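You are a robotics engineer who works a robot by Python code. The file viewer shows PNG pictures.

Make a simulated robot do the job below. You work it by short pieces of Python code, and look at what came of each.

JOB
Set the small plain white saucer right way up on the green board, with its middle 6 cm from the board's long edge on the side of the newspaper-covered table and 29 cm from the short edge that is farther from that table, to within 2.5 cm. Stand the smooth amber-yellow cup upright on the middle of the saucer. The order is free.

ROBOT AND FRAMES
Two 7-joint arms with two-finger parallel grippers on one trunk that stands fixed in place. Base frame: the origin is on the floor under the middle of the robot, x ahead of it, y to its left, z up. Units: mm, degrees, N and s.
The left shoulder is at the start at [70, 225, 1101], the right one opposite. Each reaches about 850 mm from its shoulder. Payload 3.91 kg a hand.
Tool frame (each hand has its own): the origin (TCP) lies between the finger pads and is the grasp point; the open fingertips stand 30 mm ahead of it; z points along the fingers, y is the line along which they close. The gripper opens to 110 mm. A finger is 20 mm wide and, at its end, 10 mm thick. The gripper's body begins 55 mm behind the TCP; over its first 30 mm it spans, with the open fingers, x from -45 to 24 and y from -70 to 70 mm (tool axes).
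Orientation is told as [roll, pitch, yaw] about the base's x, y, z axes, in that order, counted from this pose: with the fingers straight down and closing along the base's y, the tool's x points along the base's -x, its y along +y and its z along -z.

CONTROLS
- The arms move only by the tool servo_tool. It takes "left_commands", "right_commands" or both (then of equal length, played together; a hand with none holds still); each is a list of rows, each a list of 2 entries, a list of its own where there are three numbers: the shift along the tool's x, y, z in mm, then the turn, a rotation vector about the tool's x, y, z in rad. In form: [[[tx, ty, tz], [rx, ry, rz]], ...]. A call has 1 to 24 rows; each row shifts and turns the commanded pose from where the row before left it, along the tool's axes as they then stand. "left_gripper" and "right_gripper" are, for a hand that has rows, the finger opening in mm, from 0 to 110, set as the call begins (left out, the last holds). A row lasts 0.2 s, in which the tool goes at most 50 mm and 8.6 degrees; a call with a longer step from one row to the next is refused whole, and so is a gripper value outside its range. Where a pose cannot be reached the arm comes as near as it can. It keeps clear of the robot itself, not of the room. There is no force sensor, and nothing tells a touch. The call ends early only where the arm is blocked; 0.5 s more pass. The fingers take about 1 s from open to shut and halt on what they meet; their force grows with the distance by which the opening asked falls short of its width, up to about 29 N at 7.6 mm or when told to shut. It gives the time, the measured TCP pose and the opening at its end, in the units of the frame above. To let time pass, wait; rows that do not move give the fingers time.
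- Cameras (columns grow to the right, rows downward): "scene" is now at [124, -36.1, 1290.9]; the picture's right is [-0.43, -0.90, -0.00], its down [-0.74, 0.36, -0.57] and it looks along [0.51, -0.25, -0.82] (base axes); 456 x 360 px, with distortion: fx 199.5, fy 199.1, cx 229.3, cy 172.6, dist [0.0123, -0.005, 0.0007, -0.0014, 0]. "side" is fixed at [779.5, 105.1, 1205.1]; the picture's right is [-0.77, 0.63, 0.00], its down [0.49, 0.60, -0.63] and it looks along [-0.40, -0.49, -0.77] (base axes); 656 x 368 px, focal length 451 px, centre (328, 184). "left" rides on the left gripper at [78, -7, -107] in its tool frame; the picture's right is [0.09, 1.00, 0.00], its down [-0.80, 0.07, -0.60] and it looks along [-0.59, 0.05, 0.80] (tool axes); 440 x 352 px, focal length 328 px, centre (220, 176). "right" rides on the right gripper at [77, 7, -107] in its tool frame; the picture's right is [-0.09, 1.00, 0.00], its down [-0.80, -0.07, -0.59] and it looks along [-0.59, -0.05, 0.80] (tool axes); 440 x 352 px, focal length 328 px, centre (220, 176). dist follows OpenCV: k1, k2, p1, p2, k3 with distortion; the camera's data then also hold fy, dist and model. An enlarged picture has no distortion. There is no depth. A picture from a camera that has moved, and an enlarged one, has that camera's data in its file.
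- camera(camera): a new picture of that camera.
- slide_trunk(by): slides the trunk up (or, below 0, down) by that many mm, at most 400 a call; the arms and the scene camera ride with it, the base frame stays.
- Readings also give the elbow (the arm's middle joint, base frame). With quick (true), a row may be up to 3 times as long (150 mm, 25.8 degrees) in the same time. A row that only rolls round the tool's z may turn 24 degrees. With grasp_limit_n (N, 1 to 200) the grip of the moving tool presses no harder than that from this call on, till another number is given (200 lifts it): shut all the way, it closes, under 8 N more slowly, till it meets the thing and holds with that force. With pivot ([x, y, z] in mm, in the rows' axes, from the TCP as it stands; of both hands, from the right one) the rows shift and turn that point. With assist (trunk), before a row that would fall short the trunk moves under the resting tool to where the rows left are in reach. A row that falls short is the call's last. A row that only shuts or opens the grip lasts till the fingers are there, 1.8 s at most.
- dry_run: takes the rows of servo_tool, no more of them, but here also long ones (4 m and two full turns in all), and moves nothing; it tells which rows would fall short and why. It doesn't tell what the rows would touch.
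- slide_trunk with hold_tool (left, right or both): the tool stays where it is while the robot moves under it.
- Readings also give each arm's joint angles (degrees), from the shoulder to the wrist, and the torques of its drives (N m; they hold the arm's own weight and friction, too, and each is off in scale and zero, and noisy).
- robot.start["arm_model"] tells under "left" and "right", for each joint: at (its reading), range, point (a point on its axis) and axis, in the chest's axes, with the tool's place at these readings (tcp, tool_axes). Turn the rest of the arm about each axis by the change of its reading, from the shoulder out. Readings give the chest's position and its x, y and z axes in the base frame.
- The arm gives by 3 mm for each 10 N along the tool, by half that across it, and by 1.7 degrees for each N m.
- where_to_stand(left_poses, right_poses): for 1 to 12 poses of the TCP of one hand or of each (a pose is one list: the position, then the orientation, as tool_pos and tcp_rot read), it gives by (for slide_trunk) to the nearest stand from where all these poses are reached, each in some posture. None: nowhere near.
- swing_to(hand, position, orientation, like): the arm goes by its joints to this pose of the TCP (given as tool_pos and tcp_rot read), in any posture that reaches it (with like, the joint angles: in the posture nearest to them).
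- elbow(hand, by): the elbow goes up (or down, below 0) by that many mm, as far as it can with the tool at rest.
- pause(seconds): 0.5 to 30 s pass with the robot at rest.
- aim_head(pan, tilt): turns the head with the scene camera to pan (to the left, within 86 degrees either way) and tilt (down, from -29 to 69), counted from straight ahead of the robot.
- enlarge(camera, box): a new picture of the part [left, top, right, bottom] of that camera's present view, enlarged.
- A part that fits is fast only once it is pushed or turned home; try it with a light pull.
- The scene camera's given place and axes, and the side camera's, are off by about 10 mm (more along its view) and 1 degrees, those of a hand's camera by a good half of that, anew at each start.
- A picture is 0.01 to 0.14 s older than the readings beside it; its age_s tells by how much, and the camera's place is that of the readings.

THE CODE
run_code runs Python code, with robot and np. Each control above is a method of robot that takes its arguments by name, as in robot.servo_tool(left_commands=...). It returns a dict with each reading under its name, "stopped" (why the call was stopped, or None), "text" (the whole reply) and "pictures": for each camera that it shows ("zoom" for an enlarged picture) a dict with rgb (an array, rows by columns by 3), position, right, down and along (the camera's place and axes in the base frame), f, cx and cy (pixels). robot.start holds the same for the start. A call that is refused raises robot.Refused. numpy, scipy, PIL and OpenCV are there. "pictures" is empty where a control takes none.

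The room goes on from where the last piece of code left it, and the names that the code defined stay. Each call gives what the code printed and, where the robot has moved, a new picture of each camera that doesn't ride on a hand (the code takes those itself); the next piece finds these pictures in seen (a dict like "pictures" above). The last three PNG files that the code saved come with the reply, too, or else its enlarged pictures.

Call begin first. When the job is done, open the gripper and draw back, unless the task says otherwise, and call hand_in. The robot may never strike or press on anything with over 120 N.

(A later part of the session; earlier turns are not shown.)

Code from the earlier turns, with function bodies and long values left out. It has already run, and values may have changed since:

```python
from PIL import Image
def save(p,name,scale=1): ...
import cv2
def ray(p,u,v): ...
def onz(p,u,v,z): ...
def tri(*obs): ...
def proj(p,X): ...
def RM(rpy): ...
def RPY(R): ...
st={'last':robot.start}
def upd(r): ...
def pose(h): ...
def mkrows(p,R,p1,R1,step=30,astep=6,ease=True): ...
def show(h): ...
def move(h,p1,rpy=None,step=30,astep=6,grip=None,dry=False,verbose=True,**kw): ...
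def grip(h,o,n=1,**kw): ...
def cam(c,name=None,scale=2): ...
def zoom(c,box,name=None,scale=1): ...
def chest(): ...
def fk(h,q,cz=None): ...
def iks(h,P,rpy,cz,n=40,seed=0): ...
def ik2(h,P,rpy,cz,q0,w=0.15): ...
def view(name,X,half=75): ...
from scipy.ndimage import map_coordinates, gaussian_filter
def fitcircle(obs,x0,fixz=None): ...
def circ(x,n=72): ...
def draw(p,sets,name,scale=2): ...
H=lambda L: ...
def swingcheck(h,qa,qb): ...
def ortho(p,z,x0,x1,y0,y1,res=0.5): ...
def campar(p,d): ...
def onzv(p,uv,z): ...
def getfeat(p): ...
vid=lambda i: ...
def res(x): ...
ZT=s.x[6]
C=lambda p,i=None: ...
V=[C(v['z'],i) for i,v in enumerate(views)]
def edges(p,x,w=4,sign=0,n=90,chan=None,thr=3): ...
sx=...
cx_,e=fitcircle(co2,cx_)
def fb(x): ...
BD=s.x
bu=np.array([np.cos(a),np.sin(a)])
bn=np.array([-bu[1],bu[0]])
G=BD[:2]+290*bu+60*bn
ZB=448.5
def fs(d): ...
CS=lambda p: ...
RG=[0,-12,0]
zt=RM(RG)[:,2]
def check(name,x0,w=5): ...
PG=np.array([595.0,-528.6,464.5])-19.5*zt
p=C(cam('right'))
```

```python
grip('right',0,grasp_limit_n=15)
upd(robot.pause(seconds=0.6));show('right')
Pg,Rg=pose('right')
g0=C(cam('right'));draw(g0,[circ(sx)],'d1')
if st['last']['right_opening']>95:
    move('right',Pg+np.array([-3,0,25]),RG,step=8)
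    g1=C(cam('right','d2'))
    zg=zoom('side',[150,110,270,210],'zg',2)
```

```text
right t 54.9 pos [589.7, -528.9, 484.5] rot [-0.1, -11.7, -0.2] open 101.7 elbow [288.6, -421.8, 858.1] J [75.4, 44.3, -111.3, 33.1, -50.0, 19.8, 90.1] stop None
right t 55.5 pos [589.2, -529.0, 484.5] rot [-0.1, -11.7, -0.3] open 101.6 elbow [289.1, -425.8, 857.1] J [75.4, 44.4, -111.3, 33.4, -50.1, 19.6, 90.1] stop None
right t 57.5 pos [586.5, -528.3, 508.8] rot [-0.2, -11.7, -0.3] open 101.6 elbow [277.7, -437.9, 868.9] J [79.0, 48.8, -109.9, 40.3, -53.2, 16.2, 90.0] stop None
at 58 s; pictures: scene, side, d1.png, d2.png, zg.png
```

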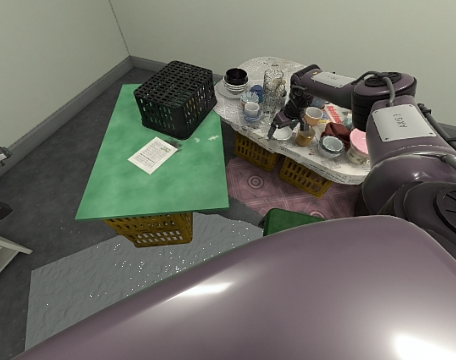

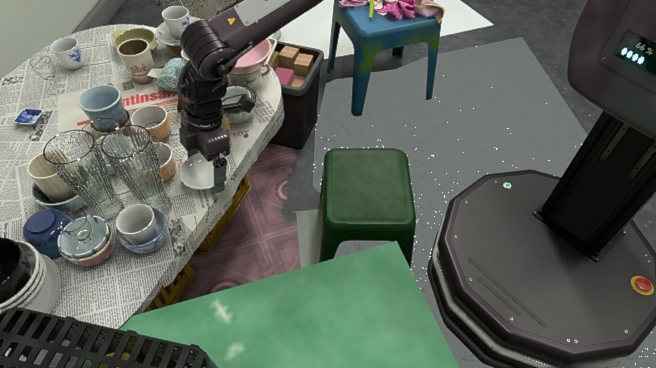

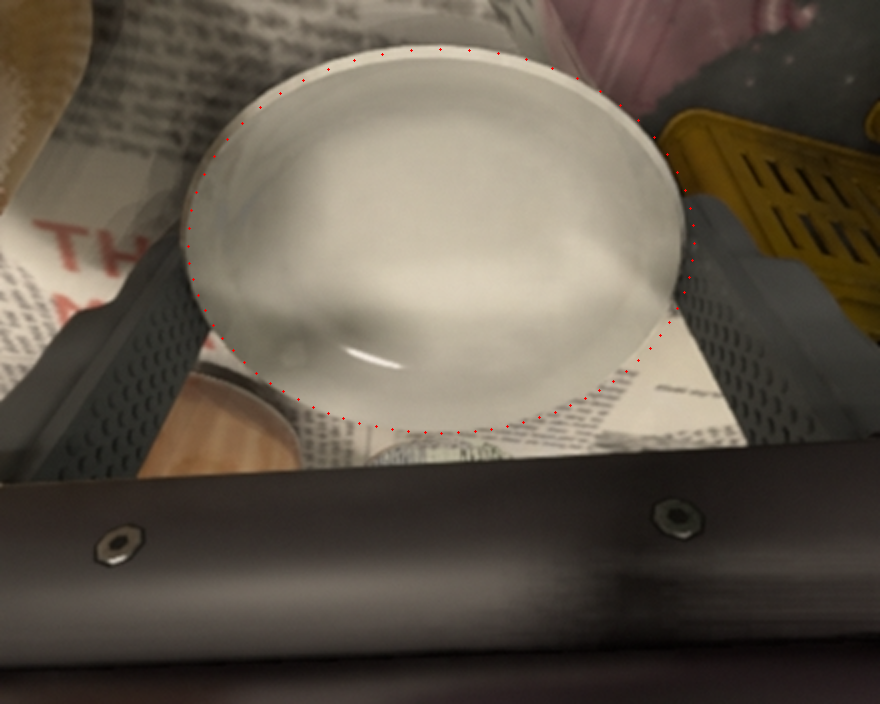

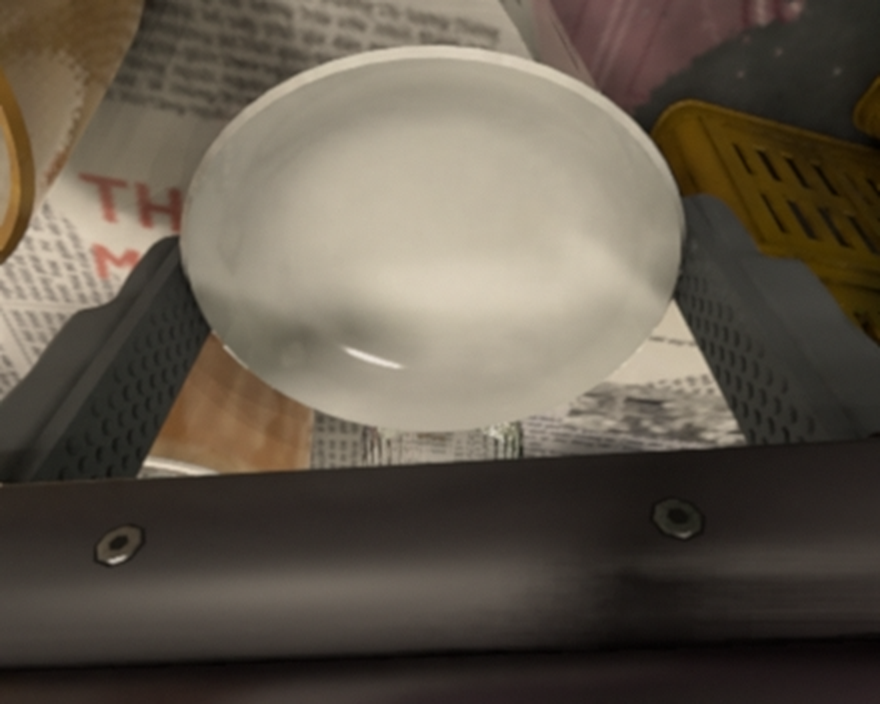

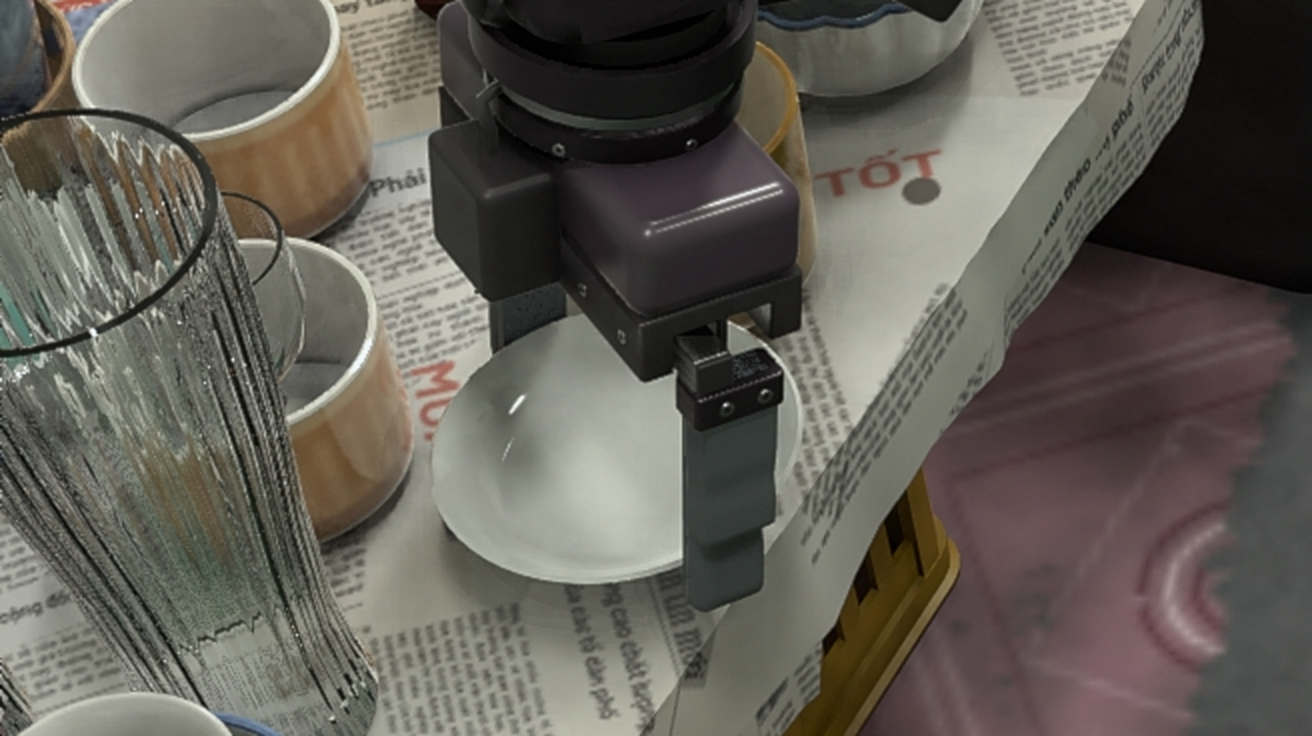

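```python
off=np.array([594.5,-529.5])-Pg[:2]; RGs=[0,-11.7,0]
PP=np.r_[G-off,Pg[2]+(ZB-ZT)];print(PP)
move('right',[578,-525,570],RGs,step=15)
move('right',[600,-300,560],RGs,dry=True)
move('right',[600,-300,560],RGs,step=20)
move('right',PP+[-4,0,35],RGs,dry=True)
move('right',PP+[-4,0,35],RGs,step=15)
g2=C(cam('right','d2'))
zg=zoom('side',[150,180,390,368],'zg',2)
```

```text
[ 664.04 -218.96  485.46]
right t 59.3 pos [578.0, -525.5, 570.0] rot [0.2, -11.8, 0.2] open 101.6 elbow [253.4, -462.2, 911.0] J [89.1, 55.9, -111.9, 52.6, -59.1, 13.4, 91.5] stop None
every row is in reach
right t 62.5 pos [597.6, -299.5, 560.1] rot [0.2, -11.8, 0.2] open 101.6 elbow [296.2, -422.9, 901.1] J [85.5, 44.4, -103.1, 73.3, -62.9, -4.1, 119.0] stop None
every row is in reach
right t 65.0 pos [661.2, -218.0, 520.4] rot [-0.4, -11.7, -0.2] open 101.6 elbow [353.3, -313.2, 872.7] J [81.0, 20.9, -105.5, 46.3, -60.2, 0.6, 118.6] stop None
at 65 s; pictures: scene, side, d2.png, zg.png
```

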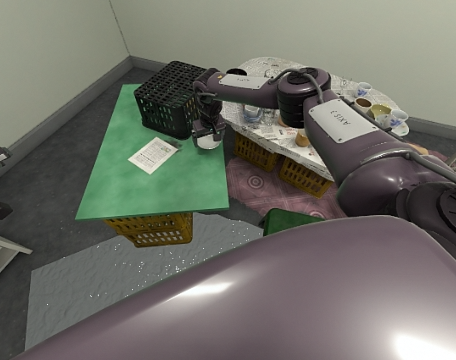

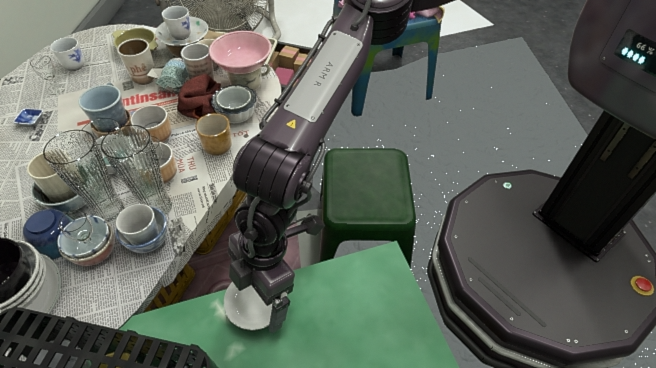

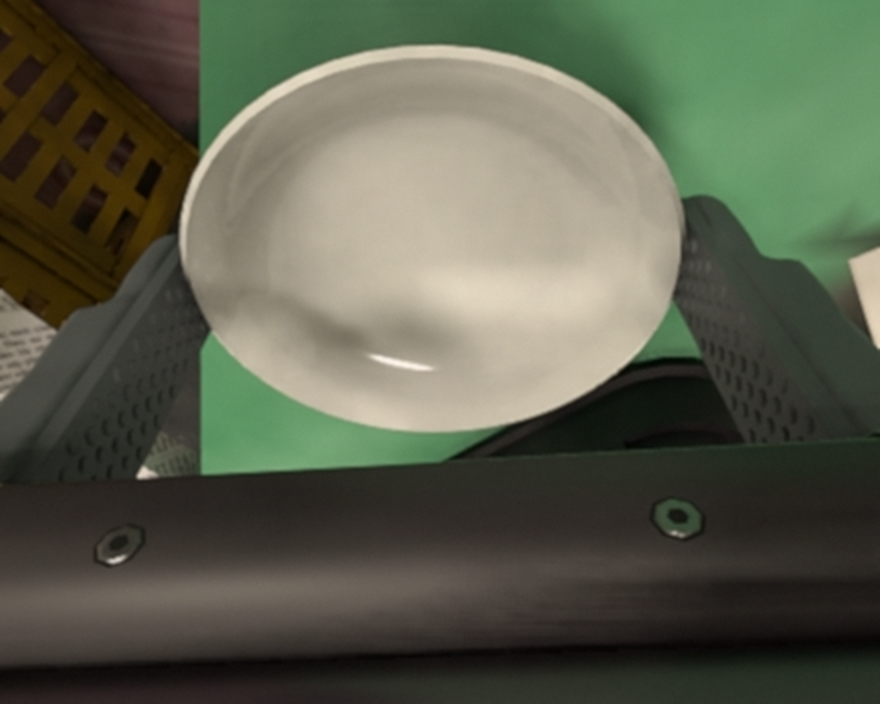

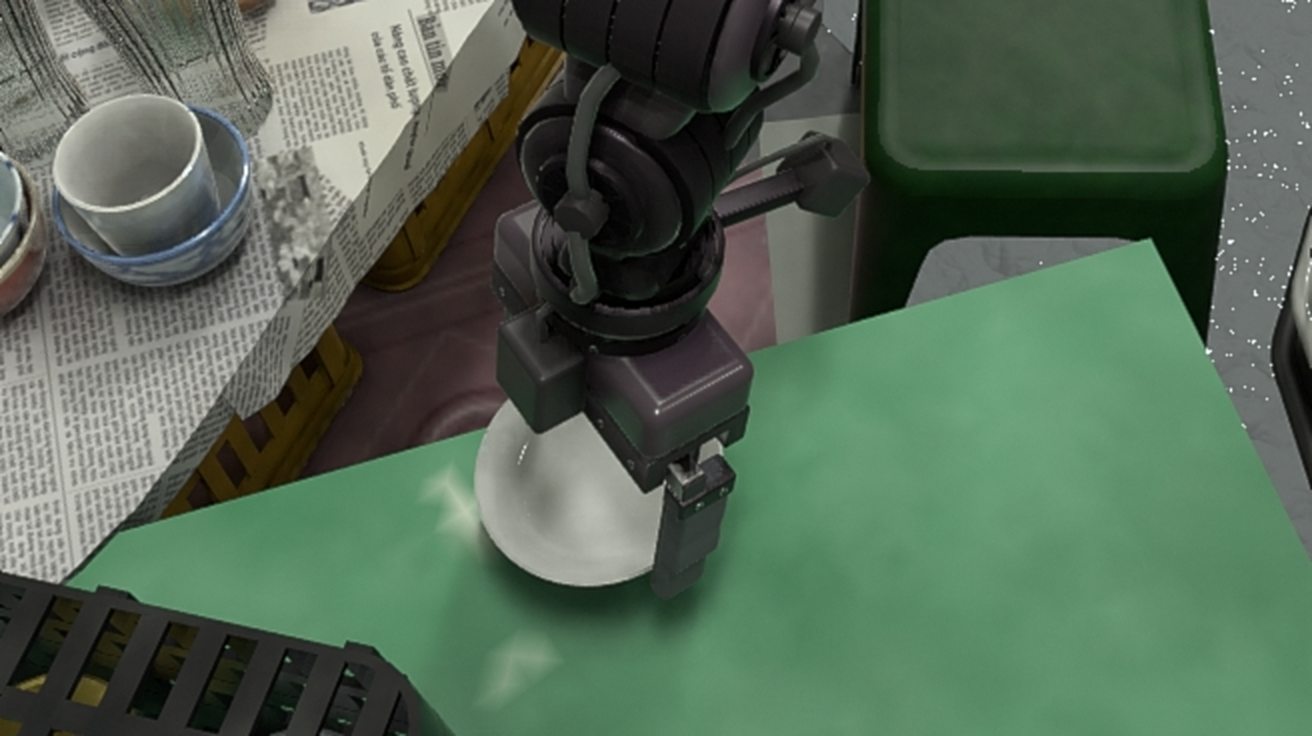

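```python
move('right',PP+[0,0,8],RGs,step=8)
move('right',PP+[0,0,2],RGs,step=3)
g3=C(cam('right'))
move('right',PP+[0,0,-0.8],RGs,step=1.5)
g4=C(cam('right','d2'))
print(st['last']['right_joint torques'])
def topedge(p):
    g=p['rgb'][:,200:235,0].astype(float).mean(1); d=np.gradient(gaussian_filter(g,0.8)); k=10+d[10:35].argmax(); k2=200+d[200:225].argmin()
    sub=lambda k:k+0.5*(d[k-1]-d[k+1])/(d[k-1]-2*d[k]+d[k+1])
    return sub(k),sub(k2)
print([topedge(g) for g in (g2,g3,g4)])
zg=zoom('side',[200,260,320,368],'zg',2)
```

```text
right t 66.5 pos [664.4, -221.1, 495.3] rot [0.2, -11.8, 0.2] open 101.6 elbow [350.3, -301.6, 853.8] J [77.9, 18.4, -106.2, 40.3, -57.3, 2.3, 115.7] stop None
right t 67.6 pos [665.4, -217.0, 485.5] rot [0.2, -11.8, 0.2] open 101.6 elbow [355.8, -292.0, 850.5] J [77.0, 16.9, -106.4, 38.1, -56.6, 2.7, 115.3] stop None
right t 68.5 pos [663.8, -219.3, 485.7] rot [-0.3, -11.4, -0.4] open 101.6 elbow [354.8, -294.1, 849.5] J [76.8, 16.6, -106.4, 37.5, -57.2, 2.6, 115.4] stop None
[22.6, -0.16, 4.99, -2.33, 0.36, -0.26, -0.05]
[(np.float64(22.32389030201626), np.float64(215.30055757455625)), (np.float64(22.228512746732957), np.float64(215.25471317763962)), (np.float64(22.223636876312835), np.float64(215.28411166834562))]
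at 69 s; pictures: scene, side, d2.png, zg.png
```

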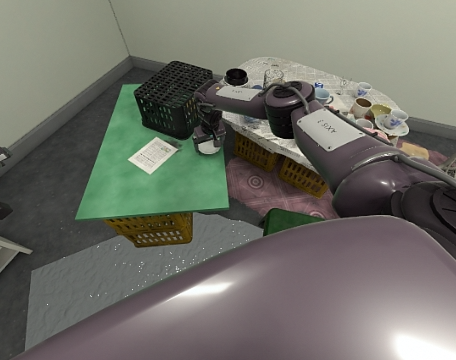

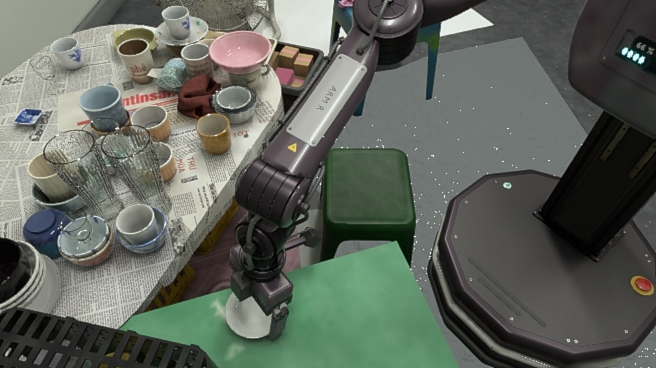

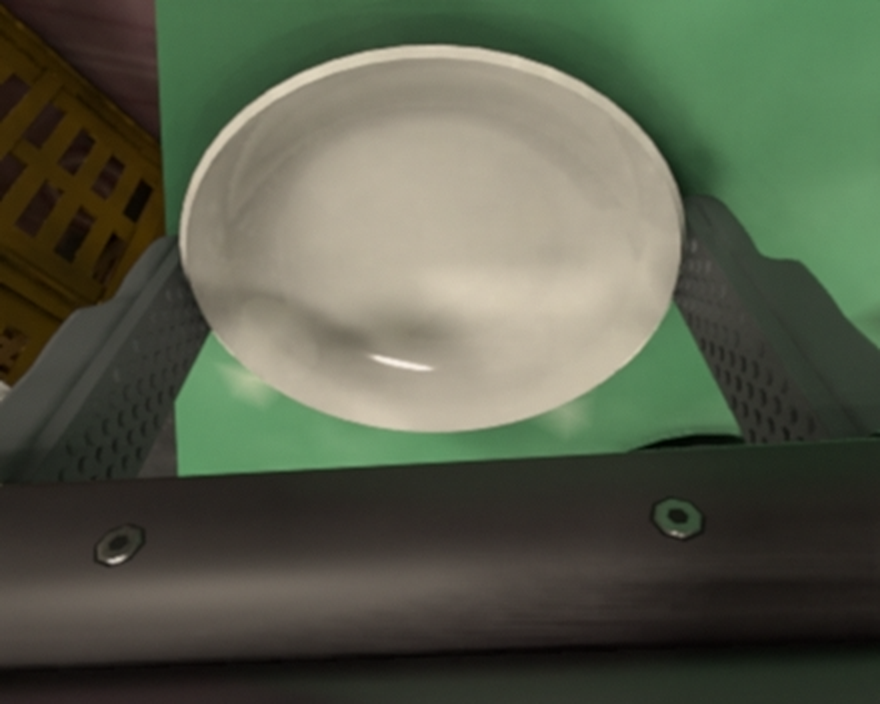

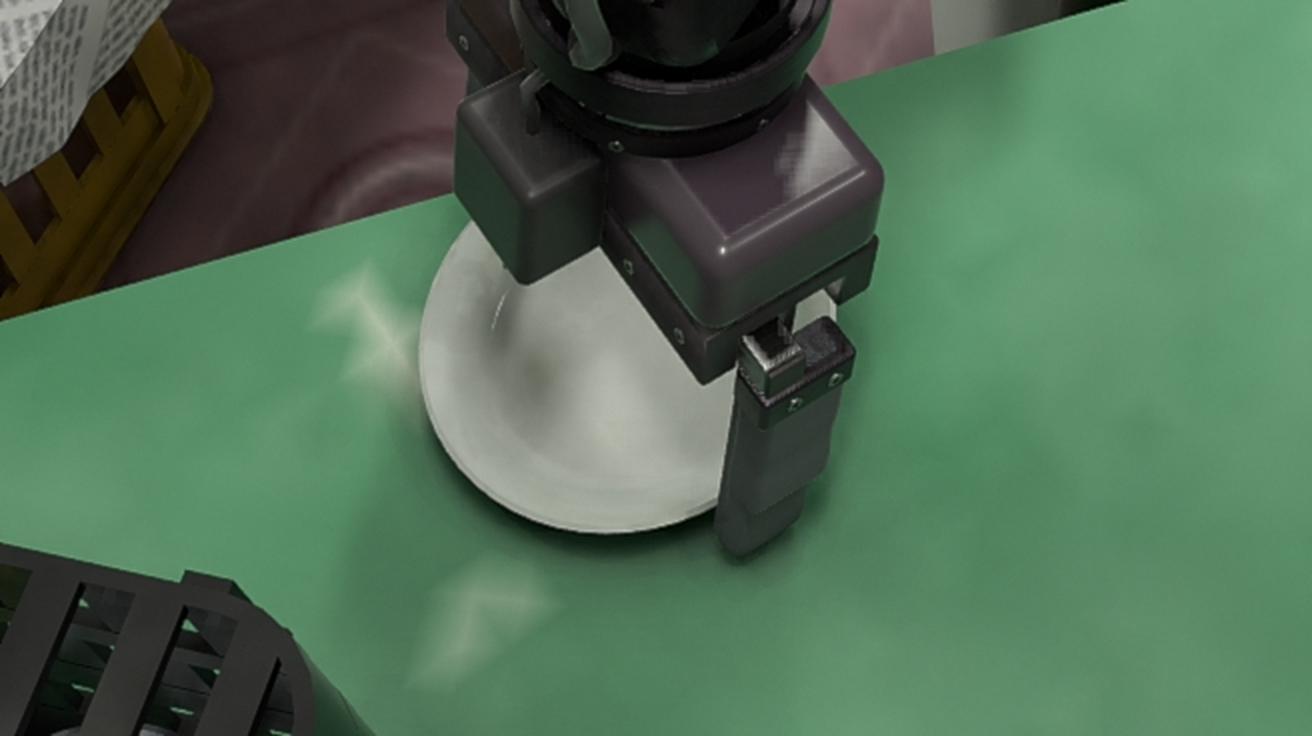

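```python
def nudge(h,d,n=2,**kw):
    P,R=pose(h); v=(R.T@np.array(d,float)/n).tolist()
    r=upd(robot.servo_tool(**{h+'_commands':[[v,[0,0,0]]]*n},**kw));show(h);print('   tq',r[h+'_joint torques']);return r
nudge('right',[0,0,-2.5])
g5=C(cam('right'));print(topedge(g5))
```

```text
right t 69.0 pos [663.1, -219.7, 484.4] rot [-0.3, -11.5, -0.4] open 101.6 elbow [354.8, -294.1, 849.5] J [76.7, 16.5, -106.4, 37.4, -57.0, 2.6, 115.4] stop None
   tq [20.47, -0.64, 5.06, -2.1, 0.58, -0.13, -0.14]
(np.float64(22.072749111697235), np.float64(215.5433840132856))
at 69 s; pictures: scene, side
```

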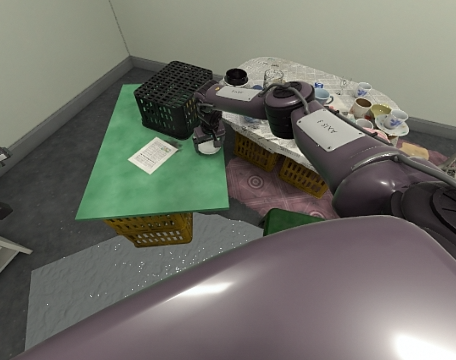

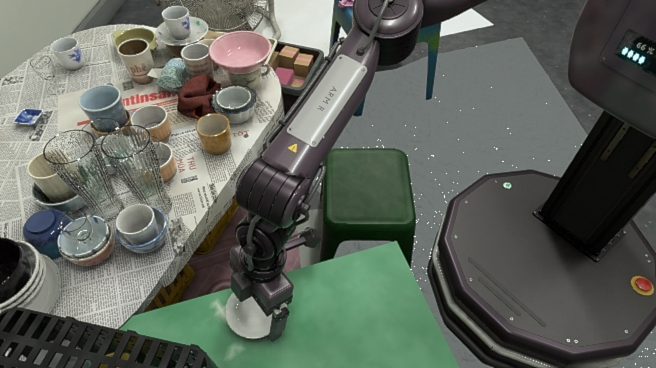

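```python
grip('right',110)
P,R=pose('right')
move('right',P-25*zt,None,step=6)
move('right',P-90*zt,RGs,step=20)
move('right',[620,-225,600],[0,0,0],step=20)
s2=np.array([G[0],G[1],466,51.5])
p,s2=check('d1',s2,w=6)
print('from short edge',(s2[:2]-BD[:2])@bu,'from long edge',(s2[:2]-BD[:2])@bn)
ps1=p
```

```text
right t 70.0 pos [664.1, -220.0, 483.1] rot [-0.3, -11.5, -0.4] open 109.9 elbow [355.3, -291.2, 845.8] J [76.5, 16.4, -106.4, 37.0, -56.9, 2.7, 115.3] stop None
right t 71.8 pos [659.6, -220.1, 507.4] rot [-0.3, -11.4, -0.4] open 109.9 elbow [352.9, -312.1, 860.7] J [79.1, 20.1, -104.6, 43.9, -59.6, 0.3, 117.0] stop None
right t 73.3 pos [641.3, -219.6, 571.8] rot [0.2, -11.8, 0.2] open 109.9 elbow [343.8, -350.1, 903.2] J [87.0, 28.6, -104.0, 60.7, -65.2, -1.2, 123.3] stop None
right t 74.9 pos [622.3, -226.1, 599.4] rot [-0.1, 0.1, -0.3] open 109.9 elbow [352.9, -319.7, 927.0] J [92.1, 22.0, -110.1, 51.1, -76.0, 13.4, 120.8] stop None
fit [ 666.79 -220.08  466.     51.56] 0.15039255981411662 90 in tool [-44.7    6.49 133.31]
from short edge 287.8187664490867 from long edge 58.542292122680486
at 75 s; pictures: scene, side, d1.png
```

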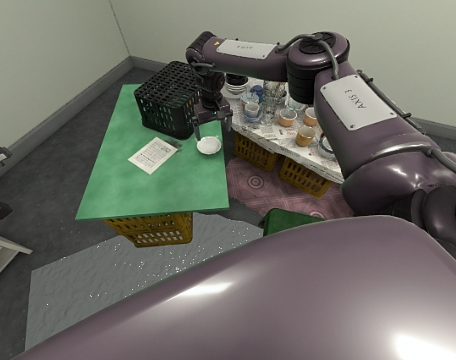

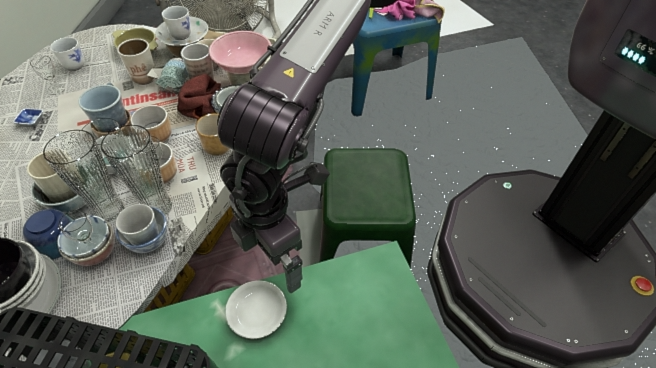

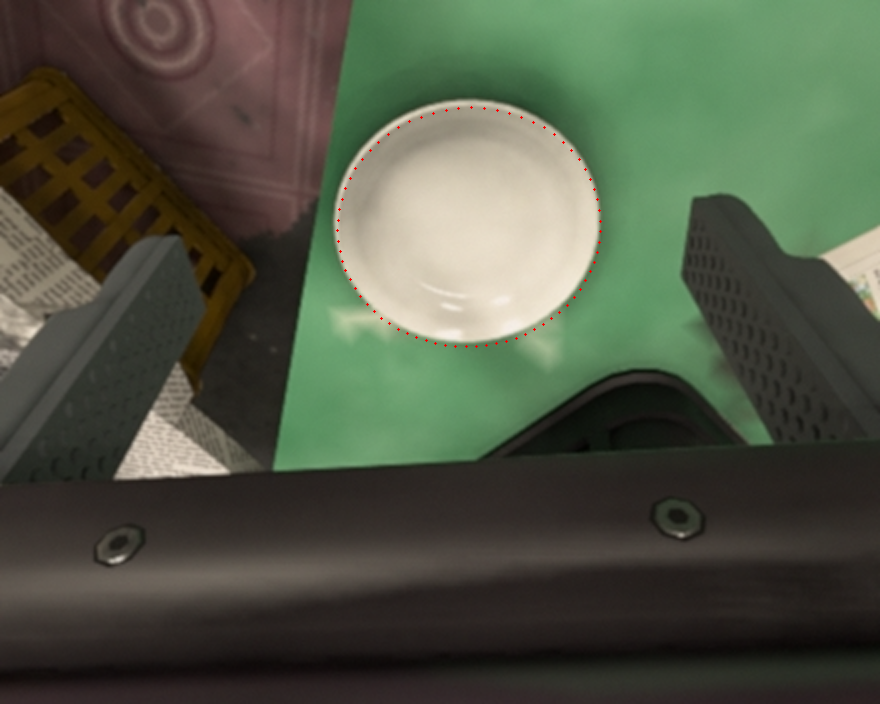

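```python
move('right',[540,-400,640],[0,0,-10],step=30)
move('right',[470,-600,660],[0,0,-20],dry=True)
move('right',[470,-600,660],[0,0,-20],step=30)
c1=C(cam('right'));draw(c1,[circ(cx_)],'d1')
def gridimg(o,x1,y1,res,name):
    o=o.copy()
    for x in range(int(x1//50*50),int(x1-o.shape[0]*res),-50):
        r_=int((x1-x)/res);cv2.line(o,(0,r_),(o.shape[1],r_),(0,120,255),1);cv2.putText(o,str(x),(2,r_-2),0,0.45,(255,255,0),1)
    for y in range(int(y1//50*50),int(y1-o.shape[1]*res),-50):
        c_=int((y1-y)/res);cv2.line(o,(c_,0),(c_,o.shape[0]),(0,120,255),1);cv2.putText(o,str(y),(c_+2,14),0,0.45,(255,255,0),1)
    Image.fromarray(o).save(name+'.png')
gridimg(ortho(c1,490,350,700,-800,-450,0.5),700,-450,0.5,'o1')
```

```text
right t 77.1 pos [540.7, -399.6, 640.0] rot [0.1, -0.2, -9.8] open 109.9 elbow [260.1, -451.3, 958.1] J [103.5, 53.2, -116.0, 74.7, -77.2, 11.6, 120.8] stop None
every row is in reach
right t 79.5 pos [469.5, -600.7, 658.7] rot [0.2, 0.0, -19.8] open 109.9 elbow [201.9, -490.1, 957.0] J [108.6, 66.3, -122.5, 55.2, -81.4, 15.0, 97.7] stop None
at 80 s; pictures: scene, side, d1.png, o1.png
```

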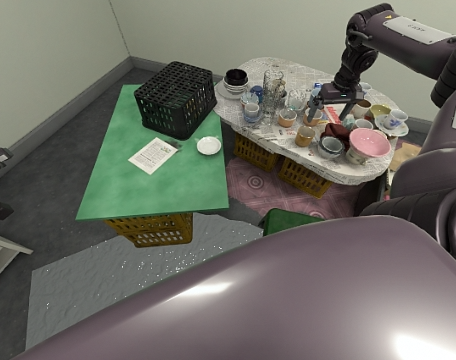

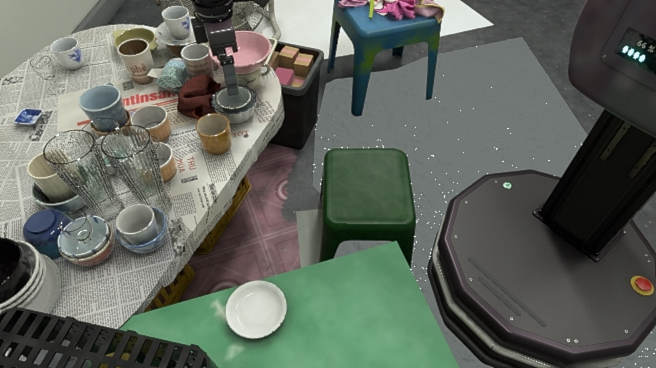

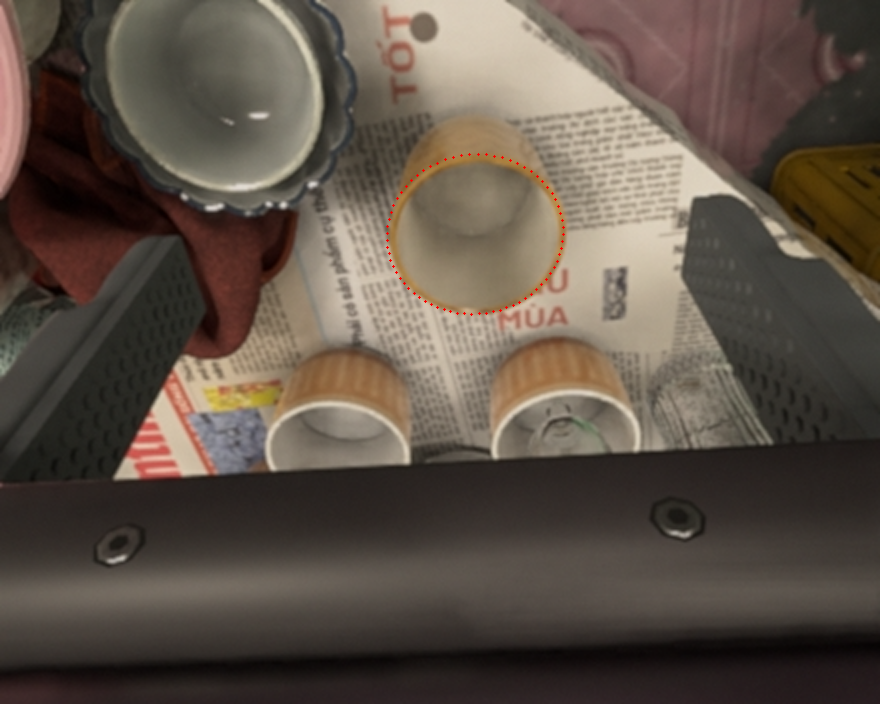

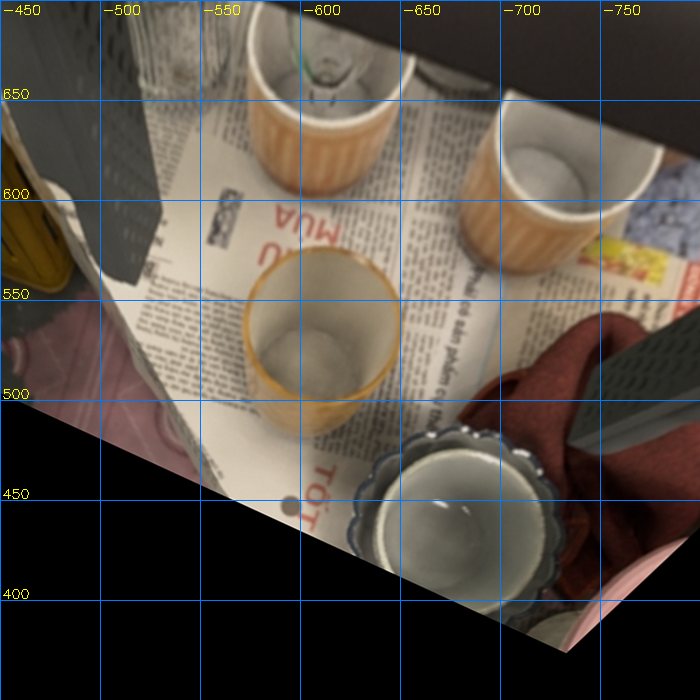

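```python
RC=[0,-10,10];zc=RM(RC)[:,2]
cC=np.array([cx_[0],cx_[1],503.]);PC=cC.copy();print(PC,zc)
move('right',PC-75*zc,RC,dry=True)
move('right',PC-75*zc,RC,step=20,grip=98)
move('right',PC-55*zc,RC,step=8)
c2=C(cam('right'));draw(c2,[circ(cx_)],'d1')
yel=lambda a:a[...,0]-a[...,2]
ob=[(p,edges(p,cx_,4,-1,chan=yel,thr=4)) for p in [c1,c2,V[1],V[6],V[0]]]
print(fitcircle(ob,cx_),[len(o[1]) for o in ob])
for o in ob: print(fitcircle([o],cx_,cx_[2]))
```

```text
[ 522.8  -607.82  503.  ] [ 0.17  0.03 -0.98]
every row is in reach
right t 81.8 pos [509.8, -610.4, 576.9] rot [-0.3, -9.7, 10.0] open 97.6 elbow [216.2, -485.2, 922.3] J [94.9, 63.9, -123.1, 50.5, -58.3, 22.3, 73.4] stop None
right t 83.1 pos [514.7, -609.4, 558.1] rot [0.1, -9.9, 9.8] open 98.0 elbow [228.6, -480.4, 914.8] J [90.6, 61.5, -122.5, 47.0, -55.4, 24.5, 74.2] stop None
(array([ 522.07, -607.31,  519.84,   35.66]), np.float64(0.4961419026848785)) [88, 87, 90, 78, 76]
(array([ 523.57, -606.83,  517.77,   36.24]), np.float64(0.4467616476732974))
(array([ 523.92, -607.32,  517.77,   36.2 ]), np.float64(0.288125017762005))
(array([ 522.74, -608.14,  517.77,   35.92]), np.float64(0.1551073542875604))
(array([ 522.73, -608.23,  517.77,   35.82]), np.float64(0.1500352976022612))
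(array([ 522.63, -608.09,  517.77,   35.9 ]), np.float64(0.14475803204299956))
at 83 s; pictures: scene, side, d1.png
```

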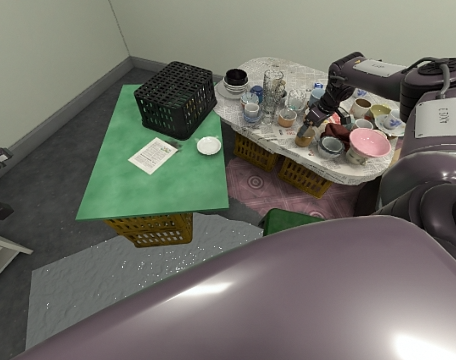

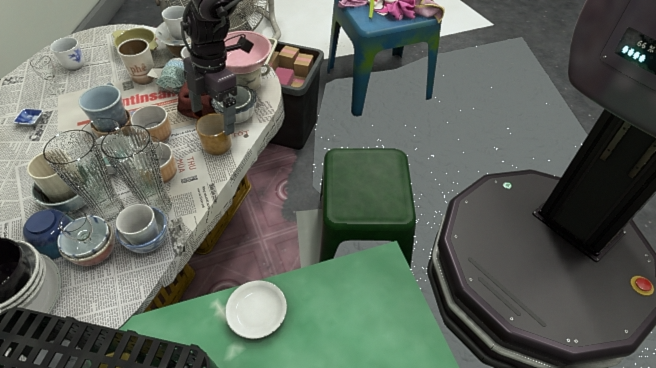

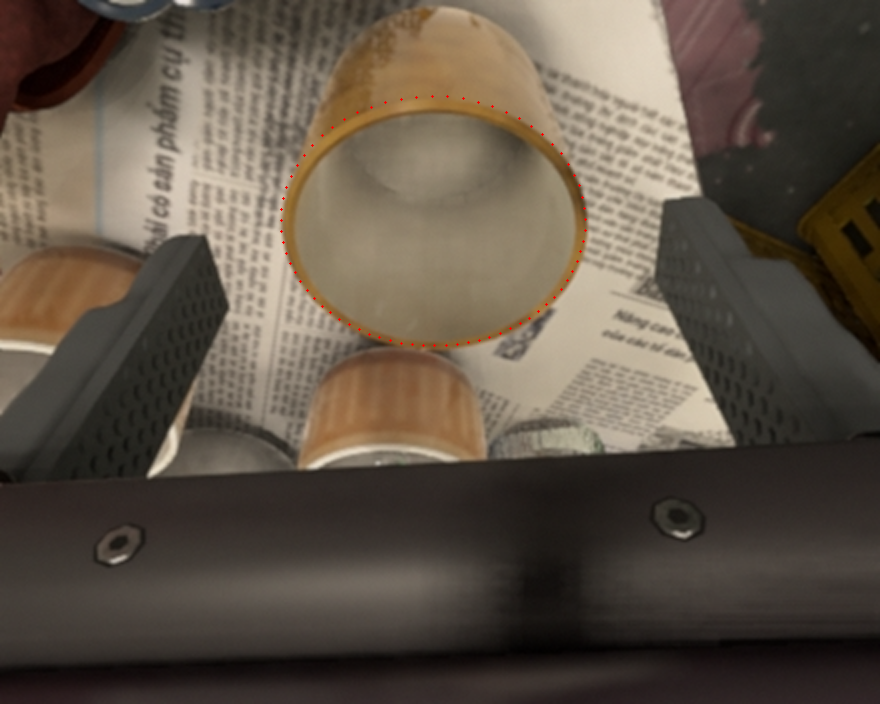

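```python
cx_=np.array([522.6,-607.4,519,35.8]);PC=np.array([521.8,-607.5,506.])
move('right',PC-8*zc,RC,step=10)
move('right',PC,RC,step=4)
c3=C(cam('right'));draw(c3,[circ(cx_)],'d1')
grip('right',0,grasp_limit_n=15)
upd(robot.pause(seconds=0.6));show('right')
Pc,Rc=pose('right')
c4=C(cam('right'));draw(c4,[circ(cx_)],'d1')
if 62<st['last']['right_opening']<75:
    move('right',Pc+np.array([0,0,25]),RC,step=8)
    c5=C(cam('right','d2'))
    zg=zoom('side',[160,70,280,170],'zg',2)
```

```text
right t 85.0 pos [519.4, -606.6, 513.5] rot [0.0, -10.1, 10.0] open 98.0 elbow [239.5, -467.0, 890.7] J [82.2, 57.6, -120.6, 41.6, -49.1, 26.5, 76.4] stop None
right t 86.0 pos [522.4, -607.9, 506.3] rot [0.0, -10.1, 10.0] open 98.0 elbow [247.5, -463.4, 882.1] J [80.3, 55.8, -120.8, 38.5, -48.0, 28.1, 76.5] stop None
right t 88.0 pos [522.3, -608.2, 506.2] rot [0.1, -10.0, 9.8] open 71.2 elbow [247.6, -462.9, 880.3] J [80.1, 55.3, -121.0, 37.6, -48.3, 28.8, 76.4] stop None
right t 88.6 pos [522.2, -608.2, 506.2] rot [0.1, -10.0, 9.8] open 71.1 elbow [247.6, -462.9, 880.3] J [80.1, 55.3, -120.9, 37.7, -48.3, 28.8, 76.4] stop None
right t 90.3 pos [522.4, -609.1, 530.4] rot [0.0, -10.1, 10.1] open 71.1 elbow [238.7, -472.4, 896.4] J [84.6, 58.2, -120.7, 41.8, -51.9, 26.4, 74.5] stop None
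at 90 s; pictures: scene, side, d1.png, d2.png, zg.png
```

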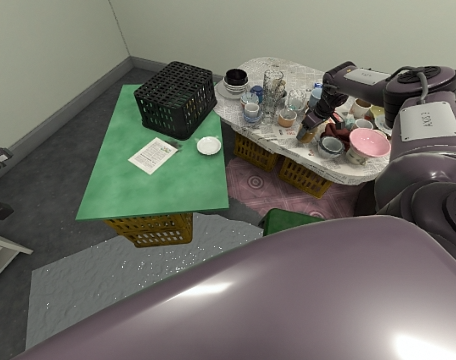

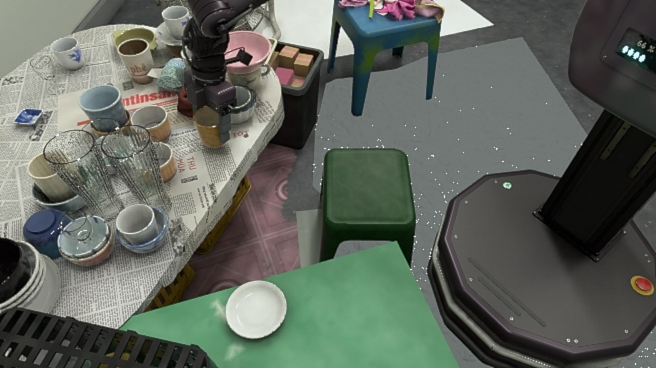

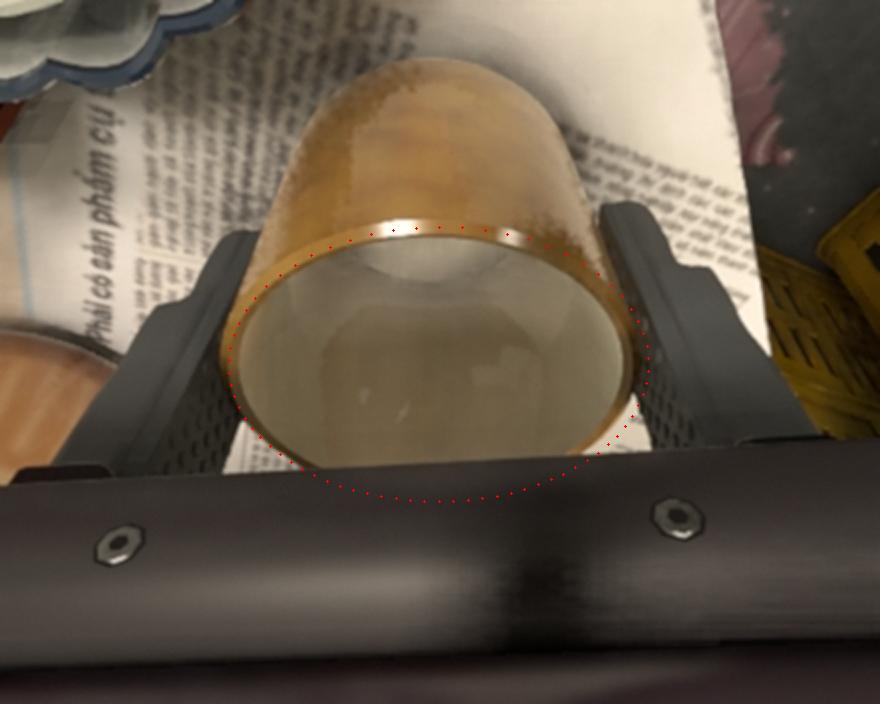

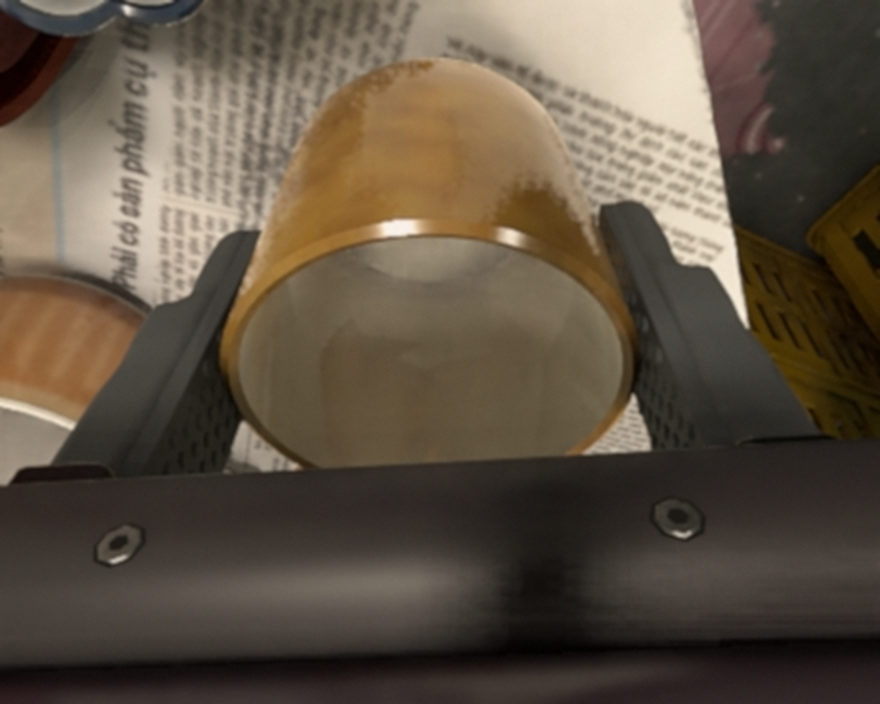

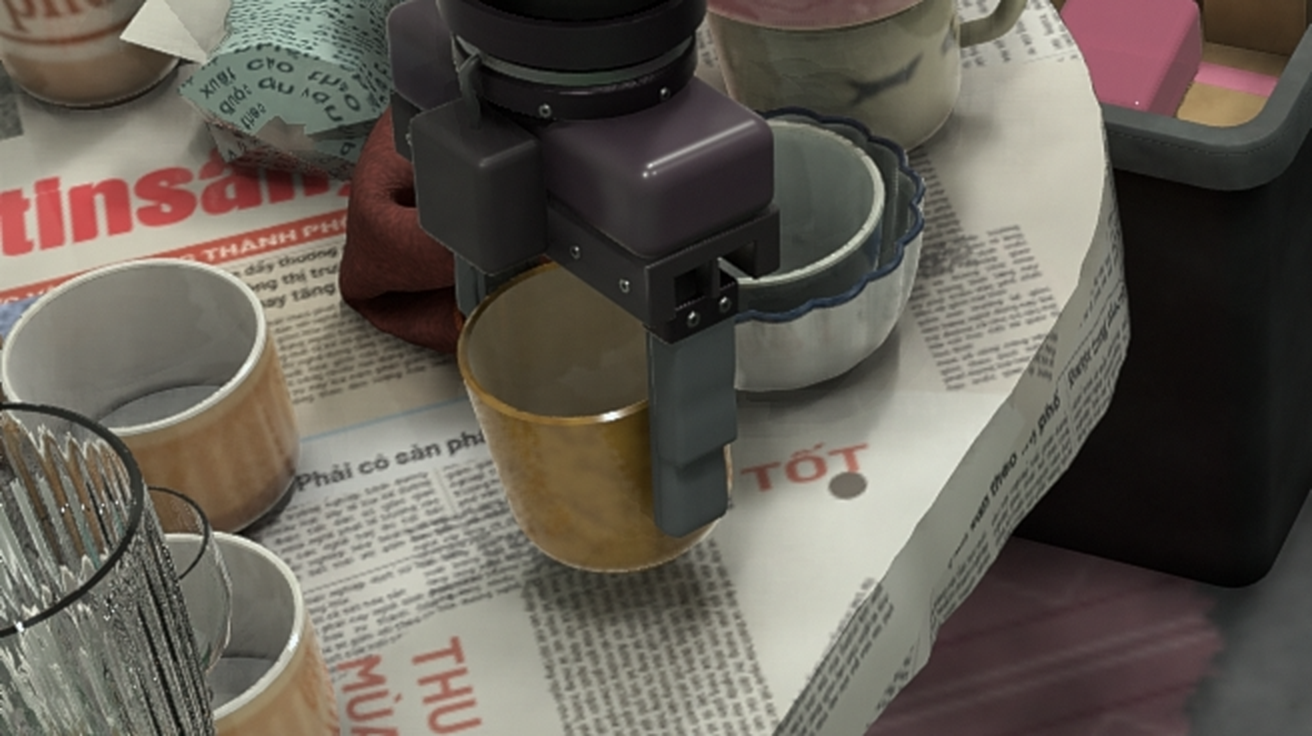

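```python
x,e=fitcircle([(c4,H([(220,355),(430,218),(640,350),(300,249),(560,245),(262,445),(600,445)]))],cx_,519);print(x,e,x[:2]-Pc[:2])
offc=np.array([x[0]-Pc[0],-0.3])
PQ=np.r_[s2[:2]-offc,Pc[2]+0.5];print(PQ)
move('right',[525,-595,590],RC,step=15)
move('right',[590,-300,590],RC,dry=True)
move('right',[590,-300,590],RC,step=20)
move('right',PQ+[0,0,50],RC,dry=True)
move('right',PQ+[0,0,50],RC,step=15)
move('right',PQ+[0,0,30],RC,step=6)
c6=C(cam('right'));draw(c6,[circ(s2)],'d1')
zg=zoom('side',[190,240,330,368],'zg',2)
```

```text
[ 521.65 -608.72  519.     36.03] 0.28223798044127274 [-0.55 -0.52]
[ 667.34 -219.78  506.7 ]
right t 92.0 pos [525.8, -594.4, 591.3] rot [0.0, -10.1, 10.1] open 71.1 elbow [222.3, -482.9, 927.8] J [94.8, 62.7, -119.0, 50.3, -61.6, 20.5, 72.9] stop None
every row is in reach
right t 96.1 pos [586.6, -300.9, 588.4] rot [0.0, -9.9, 10.3] open 71.1 elbow [293.5, -427.0, 930.3] J [93.2, 45.5, -110.2, 77.1, -63.8, 2.2, 112.6] stop None
every row is in reach
right t 98.4 pos [669.4, -221.2, 557.4] rot [-0.3, -10.1, 9.6] open 71.1 elbow [359.4, -309.2, 900.6] J [87.6, 19.5, -112.7, 45.5, -61.5, 10.5, 111.4] stop None
right t 99.9 pos [668.5, -217.0, 537.5] rot [0.4, -10.0, 10.0] open 71.1 elbow [358.5, -302.2, 886.2] J [85.1, 18.3, -112.8, 43.0, -59.8, 11.2, 110.2] stop None
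at 100 s; pictures: scene, side, d1.png, zg.png
```

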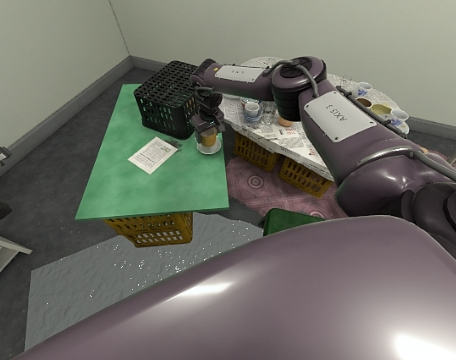

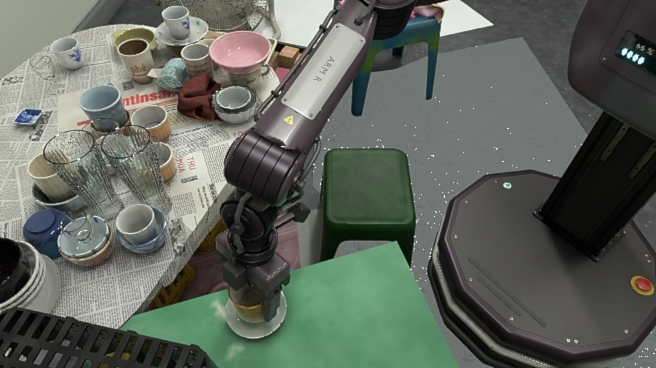

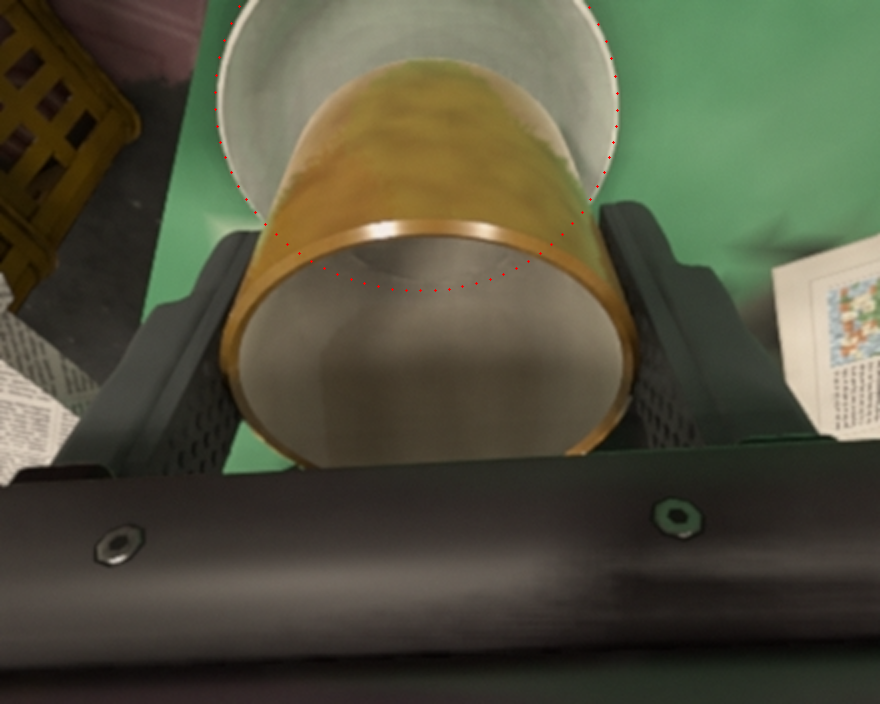

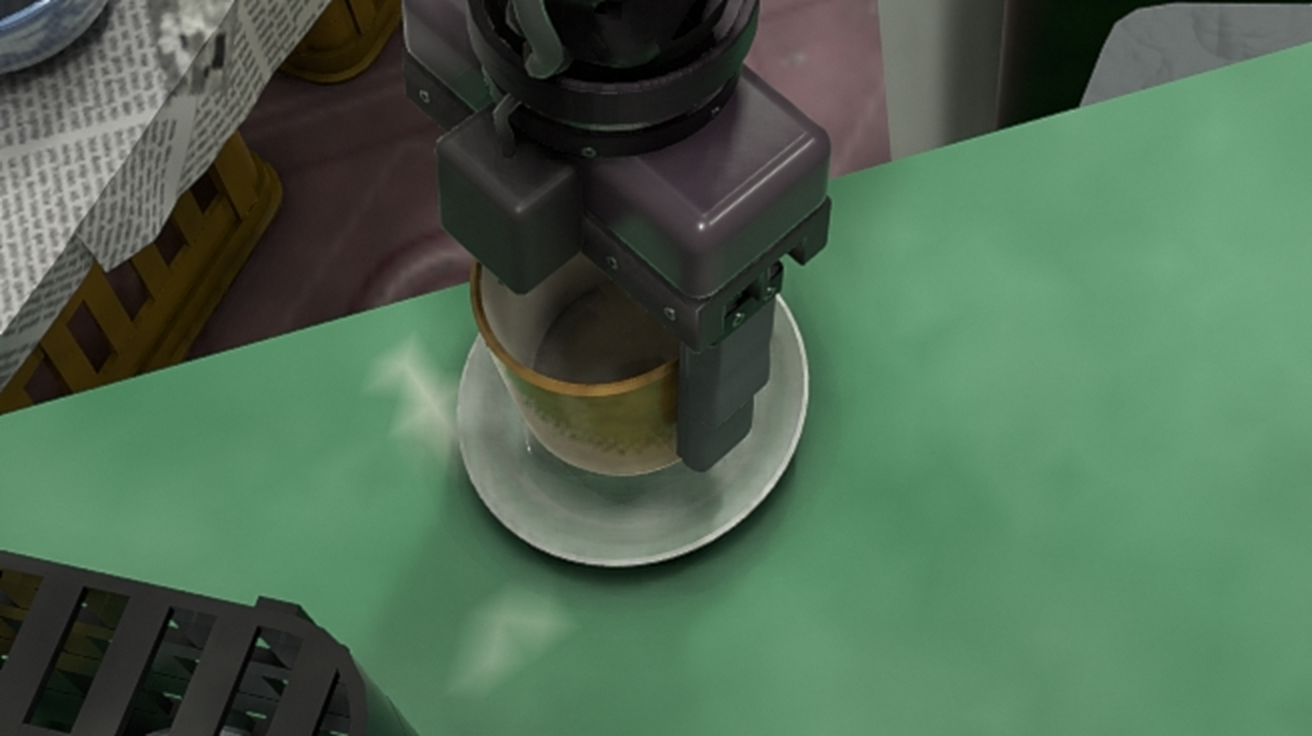

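```python
nudge('right',[-0.8,-2.0,-12],n=4)
P,_=pose('right');d=(PQ-P)[:2]*0.6
nudge('right',[d[0],d[1],-6],n=3)
for k in range(2):
    P,_=pose('right');d=(PQ-P)[:2]*0.4
    nudge('right',[d[0],d[1],-2],n=2)
c7=C(cam('right'));draw(c7,[circ(s2)],'d1')
```

```text
right t 101.0 pos [668.7, -219.8, 525.5] rot [0.4, -9.9, 10.1] open 71.1 elbow [359.2, -299.9, 880.4] J [83.5, 17.5, -113.1, 40.9, -58.6, 11.6, 109.4] stop None
   tq [23.45, -0.03, 5.5, -2.76, 0.5, -0.22, -0.05]
right t 101.8 pos [666.8, -218.1, 519.9] rot [0.4, -9.9, 10.0] open 71.1 elbow [360.8, -298.4, 876.1] J [82.9, 17.6, -113.0, 41.0, -58.1, 11.1, 109.5] stop None
   tq [23.04, 0.42, 5.57, -2.76, 0.47, -0.22, -0.13]
right t 102.7 pos [667.6, -221.1, 517.1] rot [0.4, -10.0, 10.0] open 71.1 elbow [358.0, -295.6, 877.2] J [82.6, 17.2, -113.2, 39.9, -57.9, 11.6, 109.0] stop None
   tq [22.77, -0.43, 5.15, -3.14, 0.42, -0.04, -0.13]
right t 103.2 pos [666.9, -220.0, 515.5] rot [0.4, -9.9, 10.0] open 71.1 elbow [358.5, -297.8, 875.4] J [82.4, 17.2, -113.1, 39.9, -57.8, 11.5, 109.0] stop None
   tq [23.09, -0.38, 5.36, -3.07, 0.5, -0.21, -0.05]
at 103 s; pictures: scene, side, d1.png
```

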